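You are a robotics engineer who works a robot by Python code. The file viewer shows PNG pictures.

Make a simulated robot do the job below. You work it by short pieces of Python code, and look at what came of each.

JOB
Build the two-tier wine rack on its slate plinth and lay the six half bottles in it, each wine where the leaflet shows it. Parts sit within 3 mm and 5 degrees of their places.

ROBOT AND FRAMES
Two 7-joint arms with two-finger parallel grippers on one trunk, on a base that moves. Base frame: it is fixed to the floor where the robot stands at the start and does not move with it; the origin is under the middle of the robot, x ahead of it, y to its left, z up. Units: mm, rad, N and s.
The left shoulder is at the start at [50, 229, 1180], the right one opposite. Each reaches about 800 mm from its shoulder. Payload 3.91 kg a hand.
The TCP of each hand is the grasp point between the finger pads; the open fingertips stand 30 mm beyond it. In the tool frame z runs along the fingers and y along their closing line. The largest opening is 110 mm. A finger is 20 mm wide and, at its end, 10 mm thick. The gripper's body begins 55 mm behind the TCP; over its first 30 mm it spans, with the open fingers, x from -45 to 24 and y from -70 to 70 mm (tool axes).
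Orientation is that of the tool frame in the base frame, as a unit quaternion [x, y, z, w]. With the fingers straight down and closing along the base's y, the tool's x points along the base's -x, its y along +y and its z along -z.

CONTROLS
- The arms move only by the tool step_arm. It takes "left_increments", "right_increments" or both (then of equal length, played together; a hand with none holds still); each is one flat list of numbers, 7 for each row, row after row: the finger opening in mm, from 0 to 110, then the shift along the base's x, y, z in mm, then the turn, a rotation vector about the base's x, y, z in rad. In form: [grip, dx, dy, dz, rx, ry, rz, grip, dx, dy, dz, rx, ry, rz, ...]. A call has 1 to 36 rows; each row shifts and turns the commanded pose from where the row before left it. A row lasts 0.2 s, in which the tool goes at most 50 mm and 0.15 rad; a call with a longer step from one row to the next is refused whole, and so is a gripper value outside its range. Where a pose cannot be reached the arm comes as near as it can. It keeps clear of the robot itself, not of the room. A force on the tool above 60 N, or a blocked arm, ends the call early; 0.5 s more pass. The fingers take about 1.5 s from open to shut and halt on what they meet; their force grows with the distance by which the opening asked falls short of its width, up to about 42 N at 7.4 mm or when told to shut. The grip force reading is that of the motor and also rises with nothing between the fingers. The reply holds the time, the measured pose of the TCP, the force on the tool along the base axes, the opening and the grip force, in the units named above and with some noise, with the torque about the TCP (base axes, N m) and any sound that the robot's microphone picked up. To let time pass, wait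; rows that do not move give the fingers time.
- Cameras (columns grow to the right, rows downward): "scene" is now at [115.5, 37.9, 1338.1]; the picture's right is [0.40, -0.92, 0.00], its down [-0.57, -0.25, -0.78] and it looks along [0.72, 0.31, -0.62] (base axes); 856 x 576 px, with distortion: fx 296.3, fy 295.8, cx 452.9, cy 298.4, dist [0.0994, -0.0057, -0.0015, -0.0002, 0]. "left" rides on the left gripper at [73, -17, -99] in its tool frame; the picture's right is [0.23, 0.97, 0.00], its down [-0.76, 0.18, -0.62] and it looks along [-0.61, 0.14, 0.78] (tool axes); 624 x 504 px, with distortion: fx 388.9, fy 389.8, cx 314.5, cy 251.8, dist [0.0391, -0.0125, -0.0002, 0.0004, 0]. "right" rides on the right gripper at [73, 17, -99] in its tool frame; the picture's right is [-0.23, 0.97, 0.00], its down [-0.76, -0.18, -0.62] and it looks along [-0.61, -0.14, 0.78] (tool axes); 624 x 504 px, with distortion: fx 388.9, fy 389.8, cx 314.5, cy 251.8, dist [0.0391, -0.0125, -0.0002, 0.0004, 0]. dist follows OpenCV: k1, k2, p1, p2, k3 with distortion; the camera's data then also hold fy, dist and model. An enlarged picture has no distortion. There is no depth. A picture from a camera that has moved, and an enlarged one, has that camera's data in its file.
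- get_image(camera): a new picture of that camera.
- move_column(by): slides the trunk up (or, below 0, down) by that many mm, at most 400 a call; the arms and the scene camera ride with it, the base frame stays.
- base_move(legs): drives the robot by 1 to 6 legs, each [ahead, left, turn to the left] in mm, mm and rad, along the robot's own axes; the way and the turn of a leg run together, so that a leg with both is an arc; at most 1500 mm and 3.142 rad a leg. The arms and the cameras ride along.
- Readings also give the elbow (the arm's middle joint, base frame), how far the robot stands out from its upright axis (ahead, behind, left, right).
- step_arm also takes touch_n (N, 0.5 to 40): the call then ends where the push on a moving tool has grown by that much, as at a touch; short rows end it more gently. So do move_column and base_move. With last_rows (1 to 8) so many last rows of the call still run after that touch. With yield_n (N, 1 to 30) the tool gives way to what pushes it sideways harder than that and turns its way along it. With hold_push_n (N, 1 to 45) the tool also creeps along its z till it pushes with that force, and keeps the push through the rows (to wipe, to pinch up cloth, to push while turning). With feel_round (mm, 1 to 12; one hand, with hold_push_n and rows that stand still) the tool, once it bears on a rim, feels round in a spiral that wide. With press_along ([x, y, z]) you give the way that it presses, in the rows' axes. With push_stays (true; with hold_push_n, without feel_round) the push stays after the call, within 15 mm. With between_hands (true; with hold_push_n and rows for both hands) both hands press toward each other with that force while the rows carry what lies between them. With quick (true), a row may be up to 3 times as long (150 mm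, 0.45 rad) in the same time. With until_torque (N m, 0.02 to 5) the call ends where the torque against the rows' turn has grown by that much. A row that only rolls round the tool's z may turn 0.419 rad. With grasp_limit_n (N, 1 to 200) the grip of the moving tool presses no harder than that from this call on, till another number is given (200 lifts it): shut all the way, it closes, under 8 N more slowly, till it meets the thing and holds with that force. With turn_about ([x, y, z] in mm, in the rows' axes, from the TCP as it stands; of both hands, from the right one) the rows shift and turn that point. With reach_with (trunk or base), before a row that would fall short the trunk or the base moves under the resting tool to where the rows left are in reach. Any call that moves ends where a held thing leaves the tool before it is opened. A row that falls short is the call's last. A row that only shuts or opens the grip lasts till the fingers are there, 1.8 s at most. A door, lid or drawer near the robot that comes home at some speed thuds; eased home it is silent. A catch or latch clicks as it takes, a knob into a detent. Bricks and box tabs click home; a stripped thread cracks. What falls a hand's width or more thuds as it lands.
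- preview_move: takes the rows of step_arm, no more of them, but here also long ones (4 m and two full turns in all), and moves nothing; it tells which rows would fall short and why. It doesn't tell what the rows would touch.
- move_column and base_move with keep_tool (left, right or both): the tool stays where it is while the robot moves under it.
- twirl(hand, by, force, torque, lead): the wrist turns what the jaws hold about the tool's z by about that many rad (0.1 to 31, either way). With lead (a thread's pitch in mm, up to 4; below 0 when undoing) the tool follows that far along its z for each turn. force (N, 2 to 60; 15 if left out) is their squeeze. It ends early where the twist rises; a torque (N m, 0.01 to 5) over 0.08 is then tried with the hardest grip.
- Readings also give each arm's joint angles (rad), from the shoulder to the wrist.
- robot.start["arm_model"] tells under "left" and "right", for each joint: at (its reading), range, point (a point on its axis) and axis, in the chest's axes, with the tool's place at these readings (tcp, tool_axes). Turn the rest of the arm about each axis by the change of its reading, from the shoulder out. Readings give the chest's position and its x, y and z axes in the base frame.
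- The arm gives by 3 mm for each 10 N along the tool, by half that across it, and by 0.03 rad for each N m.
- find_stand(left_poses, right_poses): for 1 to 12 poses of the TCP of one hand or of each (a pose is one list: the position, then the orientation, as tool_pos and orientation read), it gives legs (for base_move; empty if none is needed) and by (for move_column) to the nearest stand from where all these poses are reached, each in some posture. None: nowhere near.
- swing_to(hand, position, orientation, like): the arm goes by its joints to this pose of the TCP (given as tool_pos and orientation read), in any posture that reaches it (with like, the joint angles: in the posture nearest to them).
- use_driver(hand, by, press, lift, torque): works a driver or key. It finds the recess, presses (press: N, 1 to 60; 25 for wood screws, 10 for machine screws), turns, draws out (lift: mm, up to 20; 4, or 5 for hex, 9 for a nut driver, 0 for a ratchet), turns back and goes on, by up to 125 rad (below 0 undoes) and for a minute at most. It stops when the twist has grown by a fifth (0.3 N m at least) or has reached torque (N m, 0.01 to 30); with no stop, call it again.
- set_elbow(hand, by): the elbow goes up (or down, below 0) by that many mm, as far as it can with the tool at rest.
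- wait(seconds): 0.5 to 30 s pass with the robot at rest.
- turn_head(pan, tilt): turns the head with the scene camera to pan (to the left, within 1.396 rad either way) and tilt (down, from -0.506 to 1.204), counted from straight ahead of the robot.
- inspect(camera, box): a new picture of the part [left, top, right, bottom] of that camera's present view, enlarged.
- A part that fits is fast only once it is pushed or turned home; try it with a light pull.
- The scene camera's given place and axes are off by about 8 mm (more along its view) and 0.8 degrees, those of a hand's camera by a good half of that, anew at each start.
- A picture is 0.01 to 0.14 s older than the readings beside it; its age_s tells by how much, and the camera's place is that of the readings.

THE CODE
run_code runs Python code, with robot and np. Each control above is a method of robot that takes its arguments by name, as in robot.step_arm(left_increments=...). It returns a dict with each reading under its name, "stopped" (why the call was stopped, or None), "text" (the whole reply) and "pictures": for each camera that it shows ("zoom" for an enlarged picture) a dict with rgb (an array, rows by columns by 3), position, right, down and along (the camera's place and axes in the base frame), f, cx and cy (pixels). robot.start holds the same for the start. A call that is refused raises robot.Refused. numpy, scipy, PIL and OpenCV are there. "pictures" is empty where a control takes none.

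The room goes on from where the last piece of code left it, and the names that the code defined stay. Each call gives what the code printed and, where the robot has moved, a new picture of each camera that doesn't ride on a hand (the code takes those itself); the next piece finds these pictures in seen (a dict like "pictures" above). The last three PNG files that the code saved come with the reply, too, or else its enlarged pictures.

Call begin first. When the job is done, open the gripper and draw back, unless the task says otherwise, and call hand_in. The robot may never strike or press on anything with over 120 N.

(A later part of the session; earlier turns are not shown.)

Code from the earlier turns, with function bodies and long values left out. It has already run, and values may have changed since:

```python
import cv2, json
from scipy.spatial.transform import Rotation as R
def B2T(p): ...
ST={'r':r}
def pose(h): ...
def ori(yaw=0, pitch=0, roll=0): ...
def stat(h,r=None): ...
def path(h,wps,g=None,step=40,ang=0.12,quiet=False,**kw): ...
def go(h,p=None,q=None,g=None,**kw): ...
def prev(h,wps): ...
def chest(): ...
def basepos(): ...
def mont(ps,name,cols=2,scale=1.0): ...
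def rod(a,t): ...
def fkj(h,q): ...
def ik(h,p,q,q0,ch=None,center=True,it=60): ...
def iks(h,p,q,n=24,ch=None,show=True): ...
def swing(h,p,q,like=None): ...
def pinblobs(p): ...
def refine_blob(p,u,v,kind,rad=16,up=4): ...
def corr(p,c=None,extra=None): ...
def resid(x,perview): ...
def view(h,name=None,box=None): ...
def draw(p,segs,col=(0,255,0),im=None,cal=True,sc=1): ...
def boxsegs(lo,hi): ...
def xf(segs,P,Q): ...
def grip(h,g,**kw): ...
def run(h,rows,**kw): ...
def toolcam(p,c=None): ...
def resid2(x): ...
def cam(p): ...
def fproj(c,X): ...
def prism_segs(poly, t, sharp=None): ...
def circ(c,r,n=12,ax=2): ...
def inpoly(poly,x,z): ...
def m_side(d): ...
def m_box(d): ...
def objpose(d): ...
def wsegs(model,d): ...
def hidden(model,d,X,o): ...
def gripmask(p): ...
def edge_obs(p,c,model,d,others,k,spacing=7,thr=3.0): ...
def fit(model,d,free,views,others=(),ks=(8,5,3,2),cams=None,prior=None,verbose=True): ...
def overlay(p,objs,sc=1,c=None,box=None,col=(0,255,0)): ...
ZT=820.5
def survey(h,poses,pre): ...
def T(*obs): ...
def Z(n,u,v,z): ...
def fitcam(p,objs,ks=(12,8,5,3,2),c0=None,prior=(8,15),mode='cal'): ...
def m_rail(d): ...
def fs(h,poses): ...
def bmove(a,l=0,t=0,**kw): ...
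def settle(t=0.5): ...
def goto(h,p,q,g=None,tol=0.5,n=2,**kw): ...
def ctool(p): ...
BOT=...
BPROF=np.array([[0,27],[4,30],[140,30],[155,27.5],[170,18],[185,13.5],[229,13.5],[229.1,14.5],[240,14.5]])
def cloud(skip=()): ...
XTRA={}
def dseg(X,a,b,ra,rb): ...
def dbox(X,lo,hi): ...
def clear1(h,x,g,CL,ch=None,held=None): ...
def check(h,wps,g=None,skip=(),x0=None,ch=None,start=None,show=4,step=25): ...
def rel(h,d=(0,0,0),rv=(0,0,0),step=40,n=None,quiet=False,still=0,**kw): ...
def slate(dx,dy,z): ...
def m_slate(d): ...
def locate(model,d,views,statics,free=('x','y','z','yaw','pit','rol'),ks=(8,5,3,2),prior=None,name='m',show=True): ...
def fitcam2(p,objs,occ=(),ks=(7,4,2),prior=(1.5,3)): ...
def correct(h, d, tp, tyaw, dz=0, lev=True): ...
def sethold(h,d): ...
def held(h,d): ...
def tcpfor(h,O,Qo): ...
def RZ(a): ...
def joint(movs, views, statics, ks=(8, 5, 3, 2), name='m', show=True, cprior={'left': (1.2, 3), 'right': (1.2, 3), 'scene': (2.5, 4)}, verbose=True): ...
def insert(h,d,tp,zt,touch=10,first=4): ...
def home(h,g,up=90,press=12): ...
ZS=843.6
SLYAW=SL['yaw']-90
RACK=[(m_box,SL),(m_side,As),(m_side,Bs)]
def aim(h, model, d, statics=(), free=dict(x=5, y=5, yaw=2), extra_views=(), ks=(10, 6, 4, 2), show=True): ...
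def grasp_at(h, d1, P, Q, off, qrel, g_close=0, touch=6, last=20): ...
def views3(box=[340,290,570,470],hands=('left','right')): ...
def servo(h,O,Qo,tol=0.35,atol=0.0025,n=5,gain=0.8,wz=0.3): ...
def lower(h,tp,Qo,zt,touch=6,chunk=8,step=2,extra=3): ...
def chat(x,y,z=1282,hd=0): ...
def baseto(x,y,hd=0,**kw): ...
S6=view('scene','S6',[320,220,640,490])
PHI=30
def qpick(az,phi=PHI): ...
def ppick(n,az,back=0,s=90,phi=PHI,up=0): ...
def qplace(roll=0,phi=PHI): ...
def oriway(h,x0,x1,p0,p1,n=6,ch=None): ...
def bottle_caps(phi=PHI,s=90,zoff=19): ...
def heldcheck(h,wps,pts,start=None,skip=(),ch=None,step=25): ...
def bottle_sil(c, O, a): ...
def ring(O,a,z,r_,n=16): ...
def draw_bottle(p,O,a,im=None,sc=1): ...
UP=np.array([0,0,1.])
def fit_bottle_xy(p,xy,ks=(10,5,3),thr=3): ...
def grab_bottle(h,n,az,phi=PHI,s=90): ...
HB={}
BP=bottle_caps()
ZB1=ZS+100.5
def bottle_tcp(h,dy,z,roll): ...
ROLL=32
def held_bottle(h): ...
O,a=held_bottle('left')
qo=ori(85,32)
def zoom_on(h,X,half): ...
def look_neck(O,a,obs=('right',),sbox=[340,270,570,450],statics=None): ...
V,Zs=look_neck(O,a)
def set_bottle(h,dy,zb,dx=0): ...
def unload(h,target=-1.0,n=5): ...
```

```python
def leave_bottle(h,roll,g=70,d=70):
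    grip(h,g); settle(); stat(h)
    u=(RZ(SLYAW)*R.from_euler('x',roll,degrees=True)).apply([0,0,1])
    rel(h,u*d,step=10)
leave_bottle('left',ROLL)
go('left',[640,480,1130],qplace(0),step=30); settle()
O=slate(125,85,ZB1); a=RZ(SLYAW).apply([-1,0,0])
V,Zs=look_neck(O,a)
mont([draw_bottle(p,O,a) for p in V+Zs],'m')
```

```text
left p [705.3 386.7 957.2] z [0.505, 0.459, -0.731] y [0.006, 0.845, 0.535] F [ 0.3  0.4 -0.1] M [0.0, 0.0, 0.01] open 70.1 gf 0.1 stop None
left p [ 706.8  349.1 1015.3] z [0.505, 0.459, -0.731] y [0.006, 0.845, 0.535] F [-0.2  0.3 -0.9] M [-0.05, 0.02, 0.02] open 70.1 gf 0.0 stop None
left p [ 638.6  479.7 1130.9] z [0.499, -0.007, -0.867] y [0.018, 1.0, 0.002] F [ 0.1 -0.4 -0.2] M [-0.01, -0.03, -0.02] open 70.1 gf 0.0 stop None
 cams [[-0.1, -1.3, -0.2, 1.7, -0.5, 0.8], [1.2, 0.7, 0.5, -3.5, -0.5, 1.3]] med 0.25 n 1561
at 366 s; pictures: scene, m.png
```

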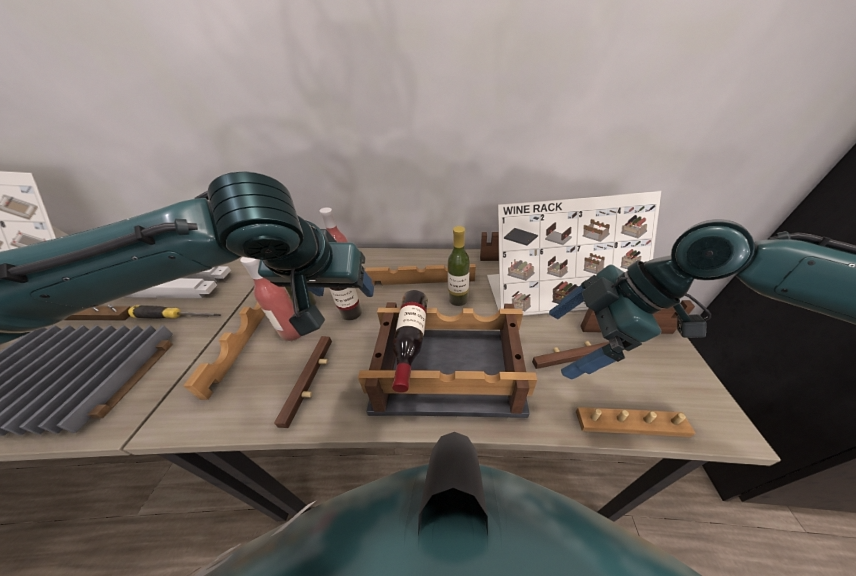

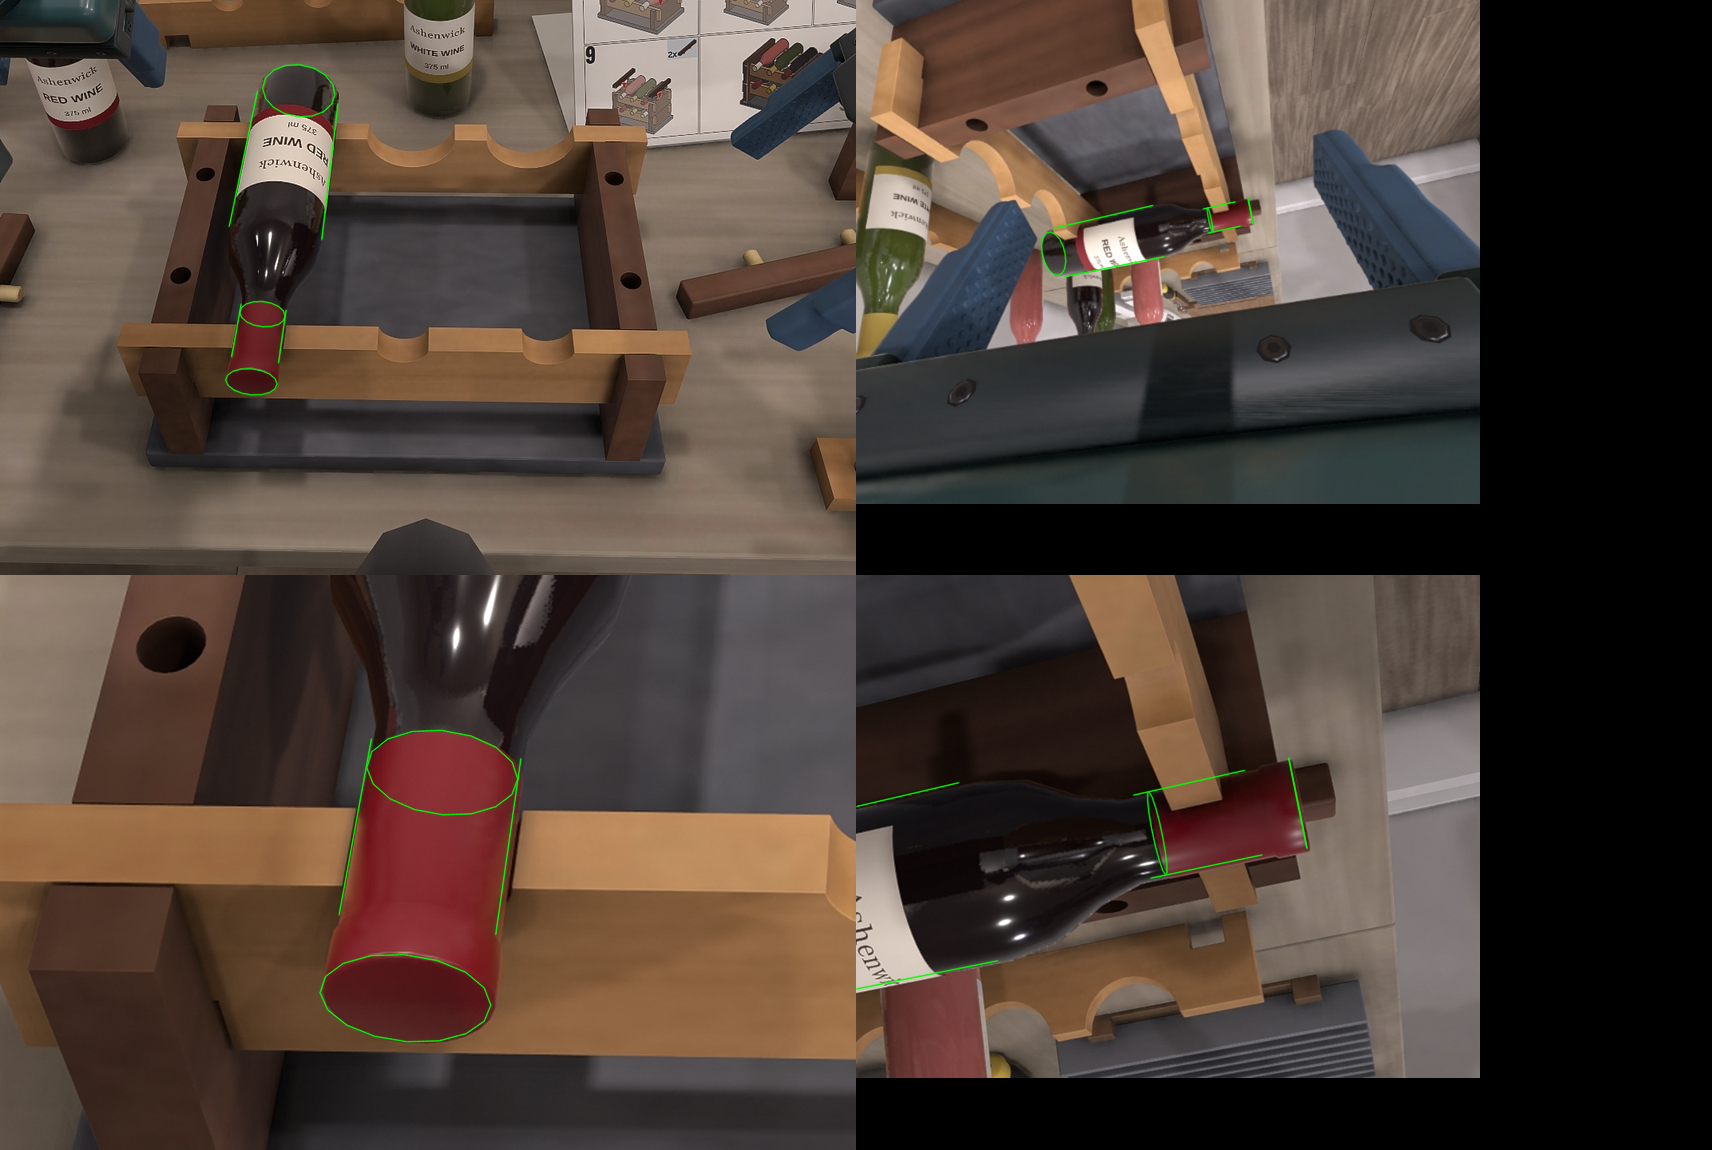

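```python
def lying(dy,zb):
    O=slate(125,dy,zb); a=RZ(SLYAW).apply([-1,0,0]); return np.concatenate([ring(O,a,z,np.interp(z,*BPROF.T))[:,0] for z in np.arange(0,241,10.)])
XTRA['b1L']=lying(85,ZB1)
path('right',[([560,0,1160],ori(45)),([500,-60,1200],ori(0))])
def plan_pick(h,n,az,like,phi=PHI,back=75,up=170,nw=6,do=False,g=100):
    qp=qpick(az,phi); pp=ppick(n,az,phi=phi)
    xp,e,m,el=ik(h,pp,qp,like); print('pick',xp,round(e,1),round(m,2),el)
    phigh=ppick(n,az,back=back+10,up=up,phi=phi)
    xh,e,m,el=ik(h,phigh,qp,xp); print('high',xh,round(e,1),round(m,2),el)
    W=oriway(h,ST['r'][h+'_joint angles'],xh,pose(h)[0],phigh,nw)
    W+=[(ppick(n,az,back=back,up=20,phi=phi),qp),(ppick(n,az,back=back-10,phi=phi),qp)]
    x=check(h,W,g=g); check(h,[(pp,qp)],g=g,x0=x,start=W[-1],skip=[n]); prev(h,W+[(pp,qp)])
    return W
LPICK=[0.9,1.2,-1.7,1.7,-0.3,-0.8,-1.1]
az=10; W=plan_pick('left','rose1',az,LPICK,up=190)
```

```text
right p [ 501.4  -59.6 1200.9] z [0.002, -0.0, -1.0] y [0.002, 1.0, -0.0] F [ 0.2  0.5 -1.1] M [0.0, 0.0, 0.0] open 110.1 gf 0.1 stop None
pick [ 0.9  1.  -1.5  1.3 -0.1 -0.5 -1.4] 0.0 1.07 [ 380.1  775.4 1168.8]
high [ 1.2  1.4 -1.4  2.   0.4 -0.8 -1.8] 0.0 0.48 [ 288.7  832.2 1258.2]
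-> [ 649.3  517.5 1127.2] err 0.0 margin 0.31 j [1.31, 1.02, -1.26, 2.2, 0.94, -1.47, 0.69] elb [ 404.  781. 1239.] [('b1L', 'fing', 126), ('B', 'fing', 138), ('R3', 'fing', 141), ('red2', 'fing', 181)]
-> [ 660.   555.1 1123.8] err 0.0 margin 0.30 j [1.33, 1.14, -1.34, 2.21, 0.85, -1.33, 0.21] elb [ 373.  801. 1248.] [('b1L', 'fing', 131), ('R3', 'fing', 132), ('B', 'fing', 133), ('rose1', 'fing', 155)]
-> [ 670.7  592.8 1120.3] err 0.0 margin 0.30 j [1.35, 1.24, -1.42, 2.2, 0.74, -1.2, -0.29] elb [ 346.  815. 1255.] [('R3', 'fing', 137), ('B', 'fing', 139), ('rose1', 'fing', 142), ('b1L', 'fing', 149)]
-> [ 681.5  630.5 1116.9] err 0.0 margin 0.32 j [1.36, 1.33, -1.5, 2.17, 0.62, -1.07, -0.78] elb [ 323.  823. 1261.] [('rose1', 'fing', 127), ('red2', 'fing', 146), ('R3', 'fing', 161), ('B', 'fing', 169)]
-> [ 692.2  668.1 1113.5] err 0.0 margin 0.36 j [1.38, 1.39, -1.57, 2.11, 0.51, -0.94, -1.29] elb [ 304.  829. 1264.] [('rose1', 'fing', 91), ('red2', 'fing', 140), ('white1', 'fing', 192), ('R3', 'body', 201)]
-> [ 702.9  705.8 1110. ] err 0.0 margin 0.42 j [1.4, 1.43, -1.63, 2.03, 0.41, -0.81, -1.81] elb [ 291.  832. 1267.] [('rose1', 'fing', 83), ('red2', 'fing', 139), ('white1', 'fing', 175), ('R2', 'fing', 211)]
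-> [712.7 707.5 940. ] err 0.0 margin 0.51 j [1.04, 1.19, -1.72, 1.7, -0.2, -0.68, -1.24] elb [ 342.  808. 1209.] [('rose1', 'fing', 48), ('R2', 'fing', 64), ('capL', 'fing', 76), ('table', 'any', 95)]
-> [722.6 709.3 920. ] err 0.0 margin 0.85 j [1.01, 1.14, -1.71, 1.61, -0.25, -0.65, -1.19] elb [ 353.  800. 1197.] [('rose1', 'fing', 41), ('R2', 'fing', 52), ('capL', 'fing', 57), ('table', 'any', 75)]
-> [786.6 720.5 920. ] err 0.0 margin 0.85 j [1.08, 0.99, -1.72, 1.33, -0.15, -0.51, -1.26] elb [ 393.  775. 1188.] [('R2', 'fing', 45), ('capL', 'fing', 58), ('red2', 'fing', 64), ('white1', 'fing', 74)]
every row is in reach
at 370 s; pictures: scene
```

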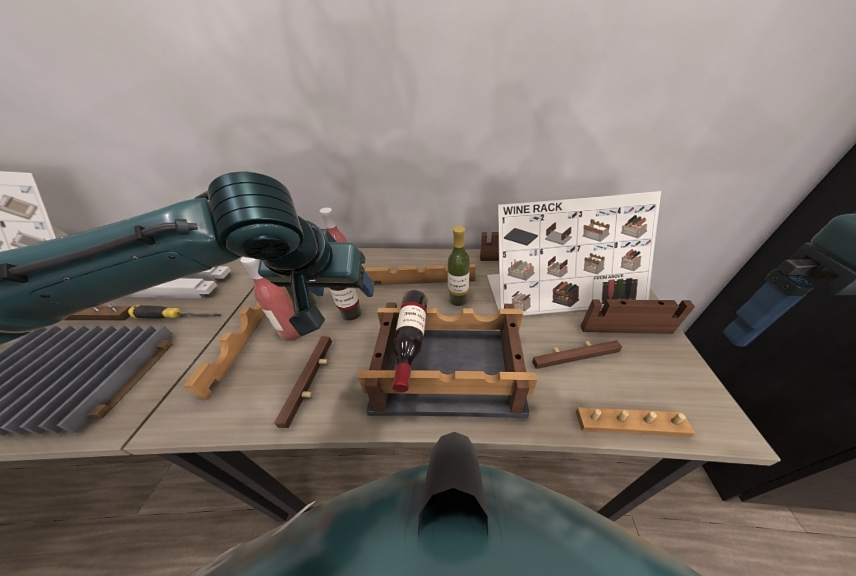

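```python
path('left',W,g=100); settle()
v=view('left'); im1=draw_bottle(v,np.array([*BOT['rose1'],ZT]),UP)
ok=grab_bottle('left','rose1',az)
def plan_flip(h,p_mid,p_up,p_end,like=[1.3,0.5,-1.4,1.7,0.8,-1.5,1.2],qend=None,phi=PHI):
    P,Q=pose(h); qend=qend or qplace(0,phi)
    x1,e,m,el=ik(h,p_up,Q,ST['r'][h+'_joint angles'],center=False); print(x1,round(e,1),round(m,2))
    x2,e,m,el=ik(h,p_end,qend,like); print(x2,round(e,1),round(m,2))
    W=[(np.array(p,float),Q) for p in p_mid]+[(np.array(p_up,float),Q)]+oriway(h,x1,x2,p_up,p_end,6)
    check(h,W,g=60); heldcheck(h,W,bottle_caps(phi)); prev(h,W); return W
if ok:
    rel('left',[0,0,20],step=7); settle(); stat('left'); del BOT['rose1']
    W=plan_flip('left',[[760,715,990]],[690,680,1090],[680,420,1130])
mont([im1,view('left')],'m')
```

```text
left p [721.8 709.1 919.8] z [0.851, 0.155, -0.502] y [0.179, -0.984, 0.0] F [0.7 0.4 0.1] M [-0.03, 0.02, 0.01] open 100.4 gf 0.0 stop None
  bottle [805.6 723.6] n 45 med 0.50
left p [786.3 719.9 920.7] z [0.856, 0.149, -0.495] y [0.17, -0.985, -0.003] F [-0.   0.2 -0.4] M [0.01, 0.01, -0.01] open 100.4 gf 0.0 stop None
  miss [-1.2  1.3 -2.4]
left p [787.2 721.9 922.6] z [0.856, 0.149, -0.495] y [0.17, -0.985, -0.003] F [-0.6  0.  -0.7] M [-0.04, 0.04, 0.01] open 59.3 gf 42.0 stop None
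  in hand [-79.4   0.   65.8] [0.869, 0.0, -0.495]
left p [787.1 721.6 939.5] z [0.852, 0.149, -0.502] y [0.17, -0.985, -0.003] F [-0.4 -0.  -6.7] M [0.01, 0.13, -0.04] open 59.3 gf 41.2 stop None
left p [788.5 721.1 940.7] z [0.852, 0.149, -0.502] y [0.17, -0.985, -0.003] F [-0.3  0.  -6.4] M [-0.03, 0.1, 0.04] open 59.3 gf 42.0 stop None
[ 1.4  1.4 -1.8  2.1  0.3 -0.9 -1.7] 0.0 0.4
[ 1.7  0.7 -1.7  2.   1.2 -1.4  1.3] 0.0 0.55
-> [760. 715. 990.] err 0.0 margin 0.80 j [1.24, 1.17, -1.76, 1.64, 0.06, -0.62, -1.46] elb [ 362.  806. 1228.] [('white1', 'fing', 75), ('red2', 'fing', 85), ('R2', 'fing', 85), ('capL', 'body', 104)]
-> [ 690.  680. 1090.] err 0.0 margin 0.40 j [1.43, 1.41, -1.74, 2.11, 0.29, -0.88, -1.68] elb [ 300.  831. 1264.] [('red2', 'fing', 102), ('white1', 'fing', 113), ('R2', 'fing', 125), ('capL', 'fing', 145)]
-> [ 688.3  636.7 1096.7] err 0.0 margin 0.36 j [1.41, 1.33, -1.66, 2.16, 0.42, -1.0, -1.18] elb [ 325.  824. 1260.] [('red2', 'fing', 140), ('R3', 'body', 182), ('white1', 'fing', 188), ('B', 'body', 190)]
-> [ 686.7  593.3 1103.3] err 0.0 margin 0.34 j [1.39, 1.22, -1.56, 2.18, 0.56, -1.12, -0.69] elb [ 354.  813. 1254.] [('red2', 'fing', 139), ('R3', 'body', 159), ('B', 'body', 170), ('R1', 'fing', 181)]
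-> [ 685.  550. 1110.] err 0.0 margin 0.34 j [1.36, 1.1, -1.46, 2.17, 0.68, -1.25, -0.21] elb [ 386.  795. 1246.] [('B', 'fing', 138), ('red2', 'fing', 140), ('R3', 'fing', 145), ('R1', 'fing', 152)]
-> [ 683.3  506.7 1116.7] err 0.0 margin 0.35 j [1.33, 0.96, -1.35, 2.13, 0.79, -1.39, 0.26] elb [ 420.  770. 1235.] [('b1L', 'fing', 124), ('B', 'fing', 128), ('R3', 'fing', 142), ('red2', 'fing', 146)]
-> [ 681.7  463.3 1123.3] err 0.0 margin 0.40 j [1.3, 0.8, -1.26, 2.06, 0.88, -1.53, 0.72] elb [ 454.  736. 1222.] [('b1L', 'fing', 113), ('B', 'fing', 128), ('R3', 'fing', 144), ('R1', 'fing', 153)]
-> [ 680.  420. 1130.] err 0.0 margin 0.33 j [1.29, 0.62, -1.18, 1.96, 0.93, -1.68, 1.17] elb [ 485.  692. 1210.] [('b1L', 'fing', 114), ('B', 'fing', 145), ('R3', 'fing', 161), ('R1', 'fing', 164)]
   held -> [760. 715. 990.] [('table', 37), ('white1', 58), ('capL', 63), ('R2', 73)]
   held -> [ 690.  680. 1090.] [('capL', 81), ('table', 86), ('R2', 88), ('white1', 90)]
   held -> [ 688.3  636.7 1096.7] [('red2', 120), ('R1', 129), ('B', 135), ('capL', 149)]
   held -> [ 686.7  593.3 1103.3] [('R1', 104), ('B', 105), ('red2', 120), ('b1L', 124)]
   held -> [ 685.  550. 1110.] [('R1', 98), ('B', 98), ('b1L', 102), ('red2', 124)]
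   held -> [ 683.3  506.7 1116.7] [('b1L', 101), ('B', 108), ('R1', 108), ('red2', 134)]
   held -> [ 681.7  463.3 1123.3] [('b1L', 108), ('R1', 128), ('B', 128), ('R3', 137)]
   held -> [ 680.  420. 1130.] [('b1L', 111), ('B', 134), ('R3', 138), ('R1', 139)]
every row is in reach
at 385 s; pictures: scene, m.png
```

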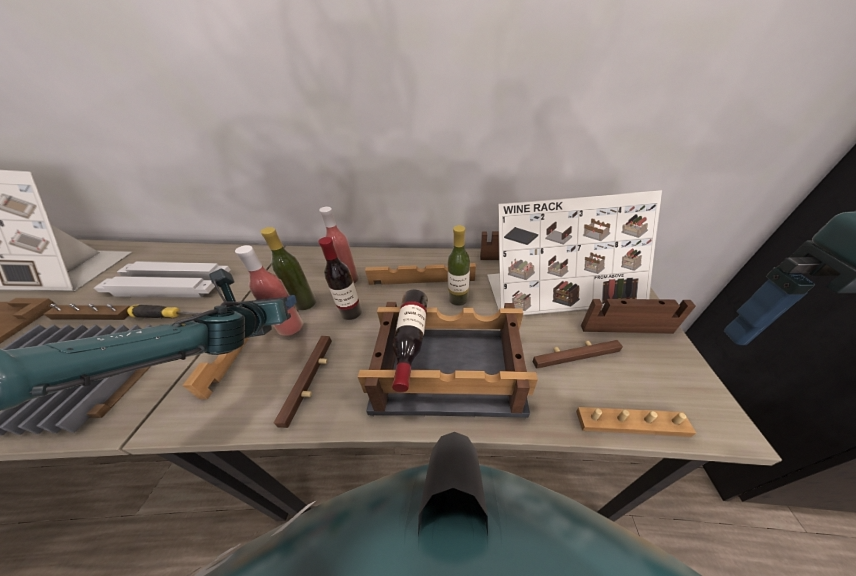

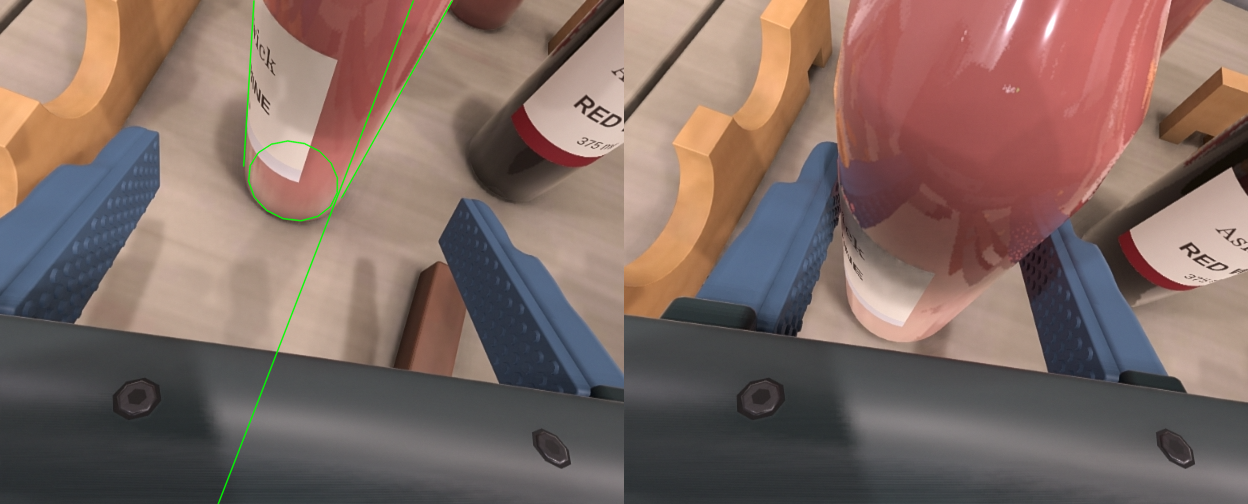

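```python
path('left',W,step=25,ang=0.1)
p1,q1=bottle_tcp('left',-85,ZB1+20,-ROLL)
W=[(np.array([p1[0],p1[1]+40,1080]),q1),(np.array([p1[0],p1[1],1030]),q1),(p1,q1)]
x=check('left',W+[(p1-[0,0,20],q1)],g=70); heldcheck('left',W,BP); r=prev('left',W+[(p1-[0,0,20],q1)])
WO=[([560,-20,1160],ori(45)),([585,20,1070],ori(85,28))]
check('right',WO)
```

```text
left p [ 679.   420.4 1128.8] z [0.495, -0.005, -0.869] y [0.014, 1.0, 0.002] F [ 0.3 -0.1 -7.2] M [-0.0, 0.05, -0.05] open 59.3 gf 41.9 stop None
-> [ 702.2  274.4 1080. ] err 0.0 margin 0.39 j [1.05, 0.39, -1.11, 1.76, 0.81, -1.2, 1.35] elb [ 489.  627. 1139.] [('b1L', 'fing', 84), ('R1', 'fing', 99), ('B', 'fing', 130), ('R3', 'fing', 134)]
-> [ 702.2  234.4 1030. ] err 0.0 margin 0.68 j [0.99, 0.28, -1.19, 1.64, 0.69, -1.11, 1.38] elb [ 487.  593. 1117.] [('R1', 'fing', 53), ('A', 'fing', 78), ('b1L', 'body', 84), ('R3', 'body', 93)]
-> [702.2 234.4 979.3] err 0.0 margin 0.67 j [0.92, 0.27, -1.23, 1.57, 0.63, -1.0, 1.37] elb [ 474.  591. 1097.] [('A', 'fing', 29), ('R1', 'fing', 30), ('b1L', 'body', 54), ('R3', 'body', 56)]
-> [702.2 234.4 959.3] err 0.0 margin 0.67 j [0.89, 0.26, -1.24, 1.53, 0.6, -0.96, 1.36] elb [ 469.  589. 1090.] [('A', 'fing', 11), ('R1', 'fing', 30), ('R3', 'cam', 43), ('b1L', 'body', 44)]
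   held -> [ 702.2  274.4 1080. ] [('R1', 92), ('b1L', 93), ('R3', 105), ('white2', 116)]
   held -> [ 702.2  234.4 1030. ] [('R1', 48), ('A', 54), ('R3', 61), ('white2', 113)]
   held -> [702.2 234.4 979.3] [('R1', 7), ('R3', 12), ('A', 19), ('slate', 91)]
every row is in reach
-> [ 560.  -20. 1160.] err 0.0 margin 0.11 j [1.51, 1.23, -1.25, 2.03, 1.67, -1.81, 0.02] elb [ 344. -216. 1276.] [('R3', 'fing', 225), ('A', 'fing', 230), ('C', 'fing', 282), ('R1', 'fing', 306)]
-> [ 585.   20. 1070.] err 0.0 margin 0.28 j [1.21, 1.3, -1.28, 1.92, 1.85, -1.24, -0.95] elb [ 319. -223. 1247.] [('R3', 'fing', 151), ('A', 'fing', 158), ('R1', 'fing', 179), ('C', 'fing', 203)]
at 394 s; pictures: scene
```

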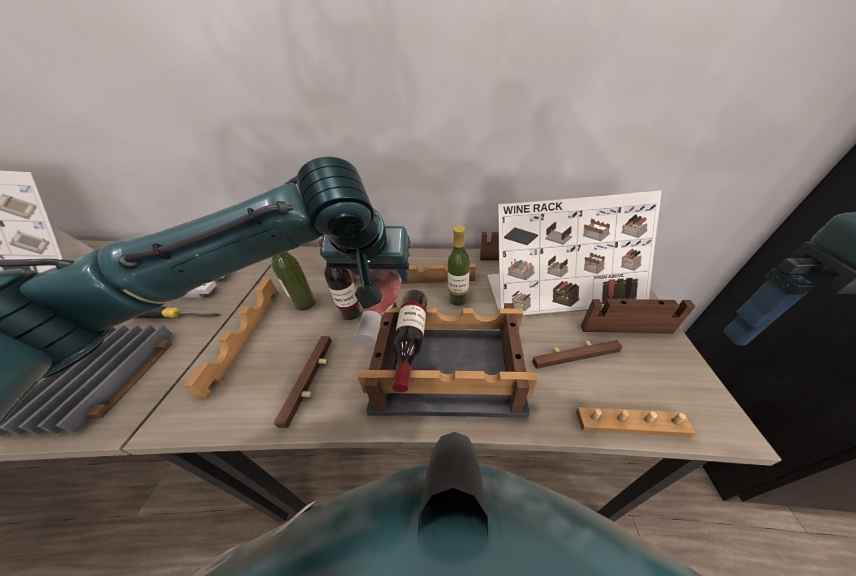

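```python
path('left',W,step=20); goto('left',p1,q1)
path('right',WO); settle()
def bsegs(c,O,a):
    S=list(bottle_sil(c,O,a)); 
    # near halves of the capsule edge, and the lip ring
    for z,r_,full in((240,14.2,True),(195,13.6,False)):
        facing=(c['position']-O-a*z)@a>0
        for s_ in ring(O,a,z,r_,20):
            m=s_.mean(0); n=m-O-a*z
            if (full and facing) or n@(c['position']-m)>0.15*np.linalg.norm(n)*np.linalg.norm(c['position']-m): S.append(s_)
    return np.array(S)
def fit_bottle3(views,O,a,ks=(12,7,4,3),psd=(3,3,3,1.5,1.5),statics=None):
    cams=[cam(p) for p in views]; u=np.cross(a,UP);u/=np.linalg.norm(u);w=np.cross(u,a)
    def par(x):
        G=O+a*90+x[:3]; a2=a+(x[3]*u+x[4]*w)/150; a2/=np.linalg.norm(a2); return G-a2*90,a2
    x=np.zeros(5); psd=np.array(psd,float)
    for k in ks:
        E=[]
        for p,c in zip(views,cams):
            if 'fl' not in p: p['fl']=cv2.GaussianBlur(np.sqrt(p['rgb'].astype(np.float32)+8)*16,(0,0),0.6)
            S=bsegs(c,*par(x)); O2,a2=par(x); idx=[];ts=[]
            for i,(A_,B_) in enumerate(S):
                if min((A_-c['position'])@c['along'],(B_-c['position'])@c['along'])<20: continue
                l=np.linalg.norm(np.diff(fproj(c,np.array([A_,B_])),axis=0)); n=int(np.clip(l/7,1,40))
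                idx+=[i]*n; ts+=list((np.arange(n)+.5)/n)
            idx=np.array(idx);ts=np.array(ts); X=S[idx,0]+(S[idx,1]-S[idx,0])*ts[:,None]
            uv=fproj(c,X); tg=fproj(c,X+(S[idx,1]-S[idx,0])*1e-3)-uv; tg/=np.linalg.norm(tg,axis=1)[:,None]; nr=np.stack([-tg[:,1],tg[:,0]],1)
            Hh,W_=p['rgb'].shape[:2]; kk=k*(1 if p['f']>900 else 0.5)+1
            ok=(uv[:,0]>kk+3)&(uv[:,0]<W_-kk-4)&(uv[:,1]>kk+3)&(uv[:,1]<Hh-kk-4)
            ok[ok]&=~gripmask(p)[uv[ok,1].astype(int),uv[ok,0].astype(int)]
            for m2,d2 in (statics or RACK): ok&=~hidden(m2,d2,X,c['position'])
            off=np.arange(-kk-1,kk+1.01,.5); prof=0
            for s_ in(-1.5,0,1.5):
                Pn=(uv[:,None]+nr[:,None]*off[None,:,None]+tg[:,None]*s_).astype(np.float32); prof=prof+cv2.remap(p['fl'],Pn[...,0],Pn[...,1],cv2.INTER_LINEAR)/3
            g=np.linalg.norm(prof[:,2:]-prof[:,:-2],axis=2)*np.exp(-(off[1:-1]/kk)**2/2); j=g.argmax(1); ok&=g.max(1)>2.5
            pos=uv+nr*off[1:-1][j][:,None]
            # keep each sample as (axial, radial) coordinates on the bottle
            Xl=X-O2; ax=Xl@a2; rad=Xl-ax[:,None]*a2
            E.append((ax[ok],rad[ok],pos[ok],nr[ok]))
        def f(x):
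            O2,a2=par(x); return np.concatenate([((fproj(c,O2+ax[:,None]*a2+rad)-pos)*nr).sum(1)*(0.5 if c['f']>900 else 1) for c,(ax,rad,pos,nr) in zip(cams,E) if len(ax)])
        for it in range(5):
            r0=f(x); J=np.stack([(f(x+np.eye(5)[j]*.01)-r0)/.01 for j in range(5)],1); fs_=max(.6,k/5); wt=1/(1+(r0/fs_)**2)/max(1,fs_)**2
            Hs=J.T@(J*wt[:,None])+np.diag(1/psd**2); x=x-np.linalg.solve(Hs,J.T@(wt*r0)+x/psd**2)
    print('  bottle shift',x,'sd',np.sqrt(np.diag(np.linalg.inv(Hs))).round(1),'med %.2f n %d'%(np.median(np.abs(f(x))),len(r0)))
    return par(x)
O,a=held_bottle('left')
V,Zs=look_neck(O,a)
O2,a2=fit_bottle3(V+Zs,O,a)
print(O2,a2.round(3).tolist(),slate(125,-85,ZB1))
mont([draw_bottle(p,O2,a2) for p in V+Zs],'m')
```

```text
left p [701.8 233.8 979.7] z [0.487, -0.466, -0.739] y [0.01, 0.849, -0.528] F [ 0.1 -0.3 -7.4] M [0.09, 0.07, -0.01] open 59.3 gf 41.6 stop None
left p [702.  234.8 978.7] z [0.487, -0.47, -0.736] y [0.01, 0.846, -0.534] F [-0.6  0.6 -6.3] M [0.09, 0.08, -0.01] open 59.3 gf 41.5 stop None
right p [ 585.7   20.7 1072.1] z [0.04, 0.462, -0.886] y [-0.996, 0.084, -0.002] F [-0.3 -0.1  0.8] M [0.0, 0.03, -0.04] open 110.1 gf 0.0 stop None
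 cams [[0.1, 0.1, -0.3, 0.0, -0.3, -0.3], [0.5, 0.3, -0.2, -0.3, -1.5, -0.3]] med 0.29 n 1198
  bottle shift [ 0.3 -1.5  3.   0.  -0.4] sd [0.1 0.3 0.2 0.3 0.3] med 0.48 n 307
[803.9 222.5 966. ] [-1.0, 0.013, -0.0] [803.6 223.4 944.1]
at 404 s; pictures: scene, m.png
```

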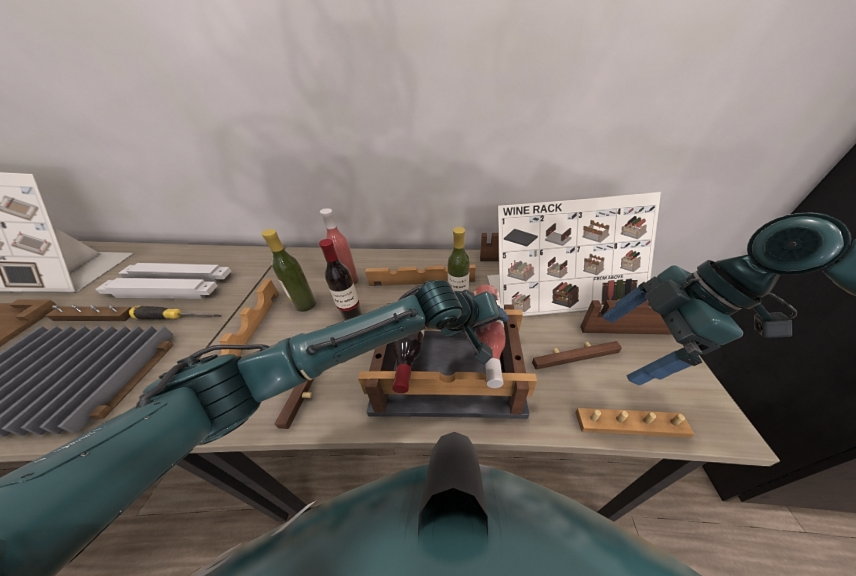

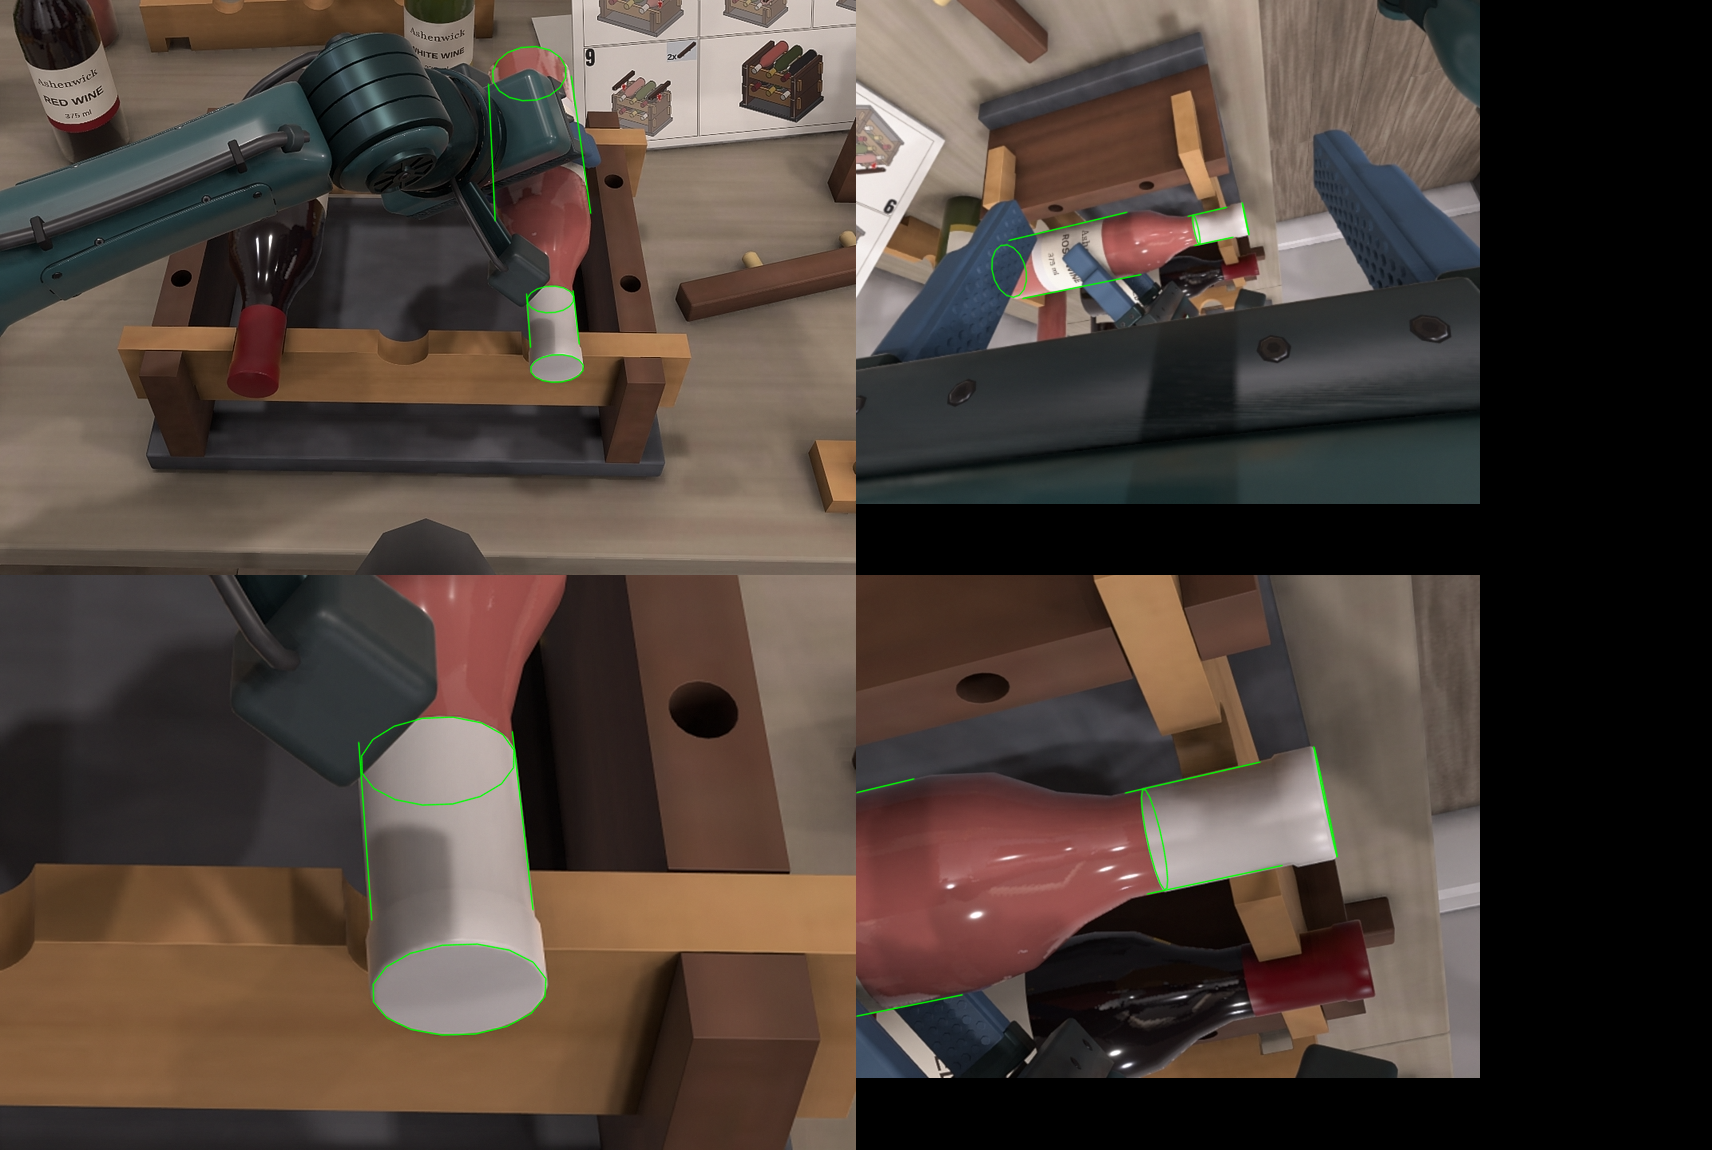

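```python
def setHB(h,O,a):
    P,Q=pose(h); HB[h]=(Q.inv().apply(O-P),Q.inv().apply(a))
setHB('left',O2,a2)
ZB1=ZS+101
def verify_bottle(dy,zb,obs=('right',),sbox=[340,270,570,450]):
    O=slate(125,dy,zb); a=RZ(SLYAW).apply([-1,0,0])
    V,Zs=look_neck(O,a,obs,sbox); O2,a2=fit_bottle3(V+Zs,O,a,ks=(7,4,3))
    print('  lies: base err',O2-O,'top err',O2+a2*240-O-a*240)
    mont([draw_bottle(p,O,a) for p in V+Zs],'m')
ok=set_bottle('left',-85,ZB1)
if ok:
    unload('left'); leave_bottle('left',-ROLL)
    go('left',[640,440,1130],qplace(0),step=30); settle()
    verify_bottle(-85,ZB1)
    XTRA['b1R']=lying(-85,ZB1)
```

```text
err [ 0.9  0.4 12. ] F [ 0.4  0.6 -7.2] M [0.06, 0.03, 0.02]
   err [-0.1 -0.7  4.8] F [-0.8  0.3 -7.5] M [0.09, 0.04, 0.0]
   err [ 0.  -1.8  1.7] F [-0.3 -1.3 -5.5] M [0.03, -0.0, 0.0]
  >> stopped in row 3 (left hand): the force on the tool changed by as much as was asked; the commanded pose now lies on the row's line, as far along as the tool got
   err [ 0.3 -1.5  1.8] F [-0.8 -0.6 -4.3] M [0.07, -0.08, -0.05]
   F [ 0.1 -0.8 -4.6] M [0.04, -0.09, -0.01] O [803.9 221.6 946.2]
   F [ 2.  -0.8 -2.4] M [0.05, -0.26, -0.04] O [803.7 221.3 946.4]
   F [ 0.4 -2.6  2.5] M [-0.0, -0.19, -0.02] O [803.7 221.3 946.5]
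left p [702.4 234.  957.5] z [0.487, -0.469, -0.737] y [0.017, 0.848, -0.529] F [-0.2 -0.   1.2] M [-0.01, 0.02, 0.0] open 70.3 gf 0.2 stop None
left p [ 701.9  274.2 1015.7] z [0.487, -0.469, -0.737] y [0.017, 0.848, -0.529] F [-0.1 -0.8  0.8] M [0.01, 0.02, 0.01] open 70.3 gf 0.0 stop None
left p [ 641.8  440.  1130.7] z [0.504, -0.007, -0.864] y [0.014, 1.0, -0.0] F [-0.4 -0.4 -0.4] M [0.02, 0.0, 0.0] open 70.3 gf 0.1 stop None
 cams [[-0.2, -1.0, -0.1, 1.4, -0.7, 0.5], [0.6, 0.6, -0.1, -1.0, -1.5, 0.1]] med 0.30 n 1422
  bottle shift [-1.  -0.4  1.   0.4 -0.5] sd [0.1 0.2 0.2 0.2 0.2] med 0.25 n 332
  lies: base err [-1.  -0.7  1.3] top err [-1.   0.   0.5]
at 421 s; pictures: scene, m.png
```

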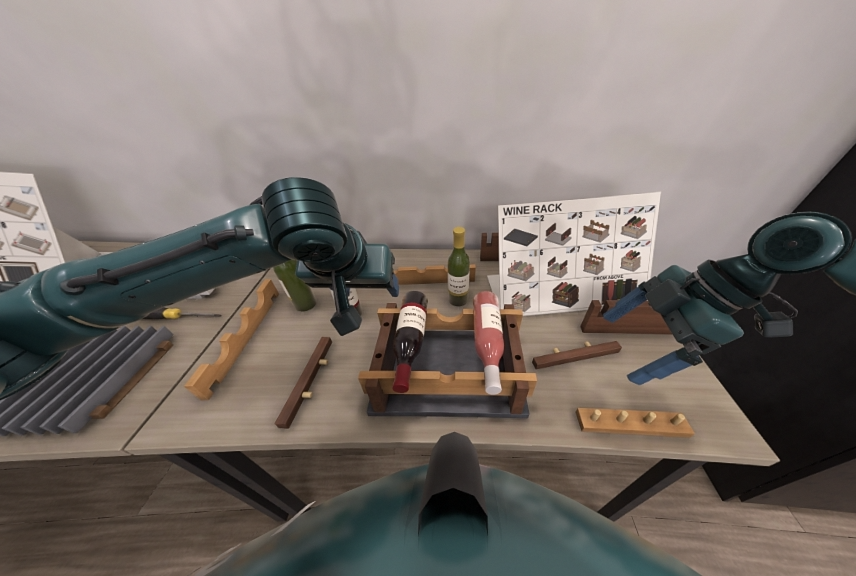

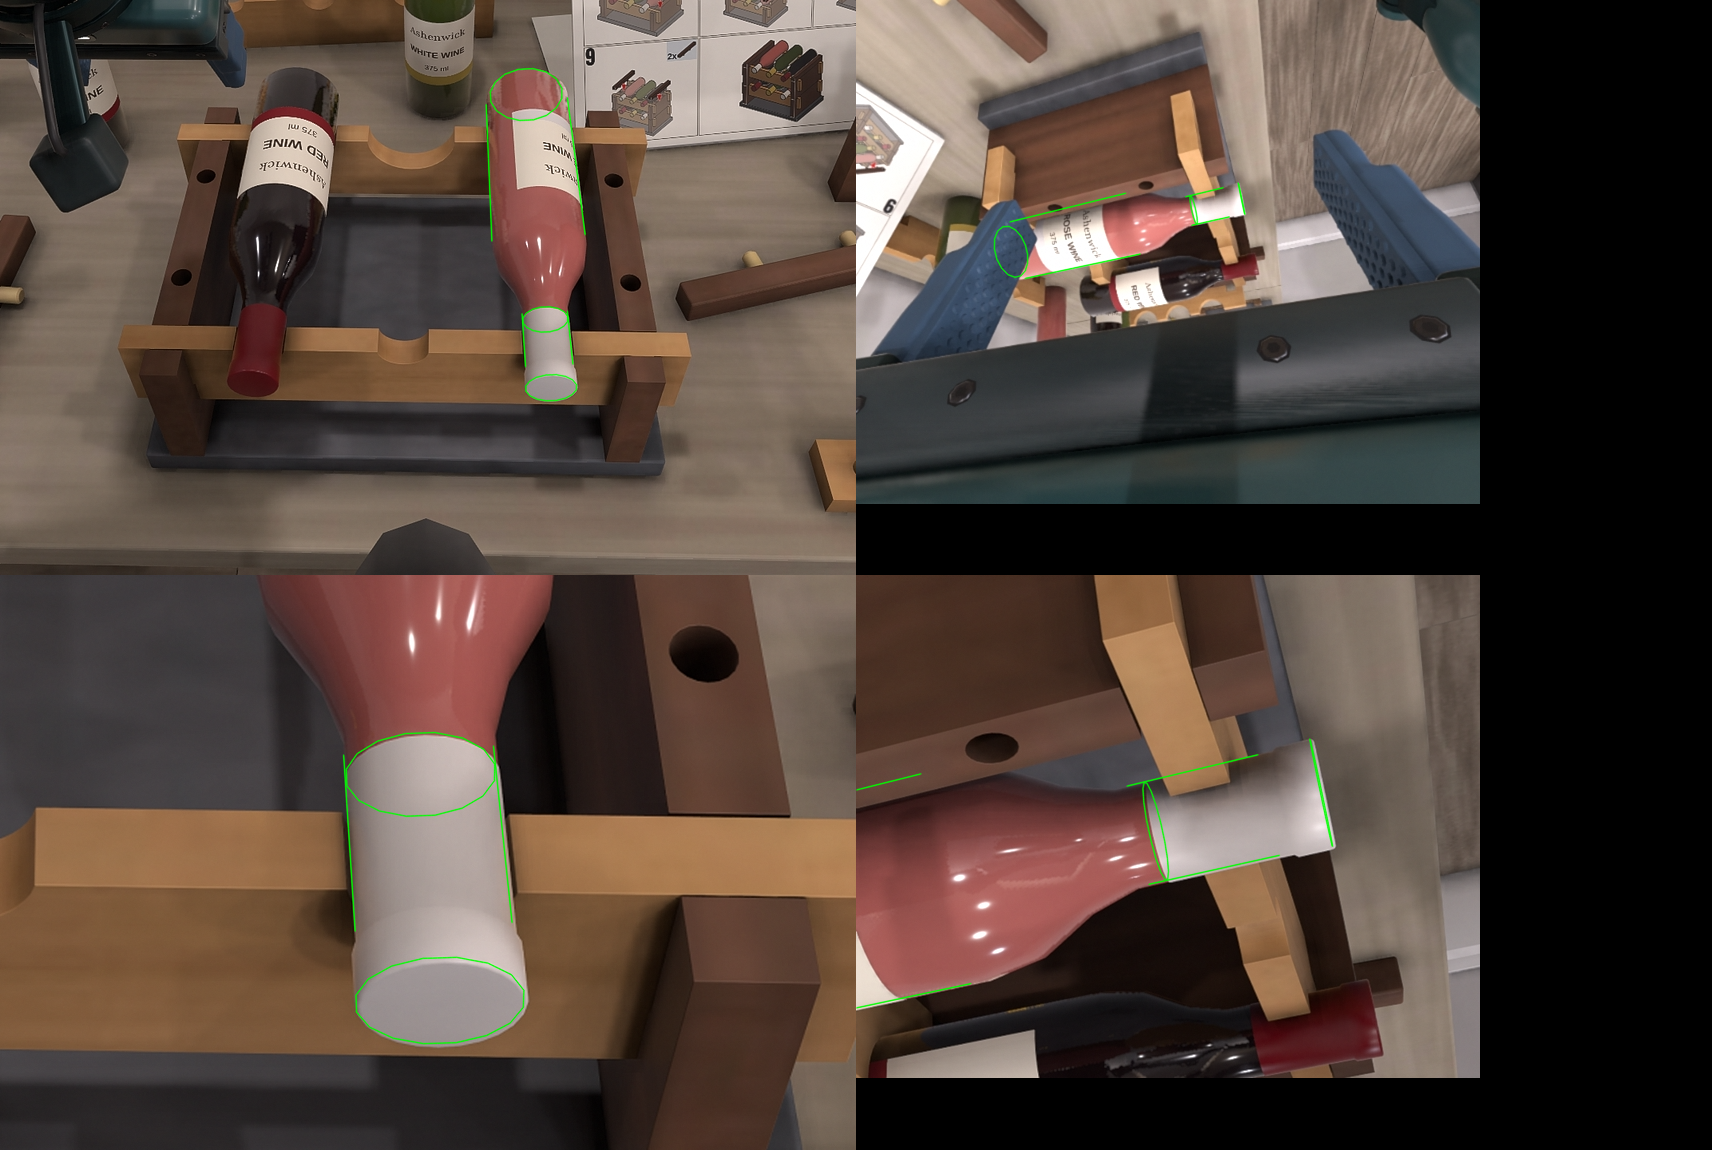

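```python
path('right',[([560,-20,1160],ori(45)),([500,-60,1200],ori(0))])
def scan_pick(h,n,azs,stands,phi=PHI,like=LPICK,s=90):
    CL=cloud([n])
    for st in stands:
        ch=chat(*st)
        for az in azs:
            qp=qpick(az,phi); x,e,m,el=ik(h,ppick(n,az,phi=phi,s=s),qp,like,ch)
            res,_=clear1(h,x,100,CL,ch); res.sort()
            x2,e2,m2,el2=ik(h,ppick(n,az,back=55,up=15,phi=phi,s=s),qp,x,ch,center=False)
            res2,_=clear1(h,x2,100,CL,ch); res2.sort()
            print(st,az,'err %.0f m %.2f'%(e,m),x,el.round(),[(a_,k,int(d)) for d,a_,k in res[:2]],'| pre',[(a_,k,int(d)) for d,a_,k in res2[:2]])
print(Z(S6,679,96,1060.5),Z(S6,331,44,1060.5),Z(S6,370,129,1060.5),Z(S6,226,105,1060.5))
scan_pick('left','white2',[-75,-60,-45,-10,5],[(280,300),(300,200)],phi=33)
```

```text
right p [ 498.3  -59.3 1199.4] z [-0.002, -0.002, -1.0] y [-0.0, 1.0, -0.002] F [-0.4  0.1 -0.4] M [-0.03, 0.03, 0.02] open 110.1 gf 0.0 stop None
[ 925.6  289.  1060.5] [1018.6  634.9 1060.5] [ 875.1  591.2 1060.5] [ 911.   730.9 1060.5]
(280, 300) -75 err 10 m 0.28 [ 1.1  0.  -1.5  0.3 -0.6  0.9 -1.7] [ 610.  520. 1148.] [('b1L', 'body', 17), ('R4', 'fing', 33)] | pre [('red2', 'fore', 16), ('b1L', 'body', 17)]
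(280, 300) -60 err 0 m 0.60 [ 1.2  0.2 -1.7  0.7 -0.5  0.4 -1.4] [ 611.  572. 1157.] [('b1L', 'body', 0), ('R1', 'body', 31)] | pre [('b1L', 'body', -17), ('R1', 'body', 18)]
(280, 300) -45 err 0 m 0.56 [ 1.3  0.2 -2.   1.   0.2 -0.  -1.7] [ 621.  580. 1186.] [('b1L', 'wrist', -4), ('R1', 'body', 14)] | pre [('b1L', 'body', -25), ('R1', 'body', 0)]
(280, 300) -10 err 0 m 0.53 [ 1.   0.1 -1.5  1.1  0.  -0.8 -1.7] [ 592.  549. 1116.] [('b1R', 'body', -10), ('b1L', 'body', 5)] | pre [('b1L', 'body', -16), ('b1R', 'body', -10)]
(280, 300) 5 err 0 m 0.38 [ 1.  -0.  -1.5  0.9 -0.  -1.  -1.6] [ 591.  504. 1115.] [('b1R', 'body', -3), ('R1', 'wrist', 14)] | pre [('b1R', 'body', -27), ('R1', 'body', -3)]
(300, 200) -75 err 0 m 0.53 [ 1.1  0.3 -1.4  0.6 -0.7  0.9 -1.7] [ 617.  508. 1145.] [('R4', 'fing', 25), ('b1L', 'body', 27)] | pre [('red2', 'wrist', 17), ('b1L', 'body', 17)]
(300, 200) -60 err 0 m 0.89 [ 1.1  0.5 -1.6  1.  -0.6  0.5 -1.4] [ 603.  558. 1157.] [('b1L', 'body', 0), ('R1', 'body', 31)] | pre [('b1L', 'body', -17), ('R1', 'body', 18)]
(300, 200) -45 err 0 m 0.64 [ 1.3  0.5 -1.9  1.2 -0.2  0.  -1.5] [ 612.  567. 1189.] [('b1L', 'wrist', -4), ('R1', 'body', 14)] | pre [('b1L', 'body', -25), ('R1', 'body', 0)]
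(300, 200) -10 err 0 m 0.85 [ 1.   0.4 -1.5  1.4  0.  -0.8 -1.7] [ 591.  545. 1123.] [('b1R', 'body', -10), ('b1L', 'body', 5)] | pre [('b1L', 'body', -16), ('b1R', 'body', -10)]
(300, 200) 5 err 0 m 0.73 [ 1.   0.3 -1.5  1.3 -0.  -1.1 -1.6] [ 597.  510. 1111.] [('b1R', 'body', -3), ('R1', 'wrist', 14)] | pre [('b1R', 'body', -27), ('R1', 'body', -3)]
at 424 s; pictures: scene
```

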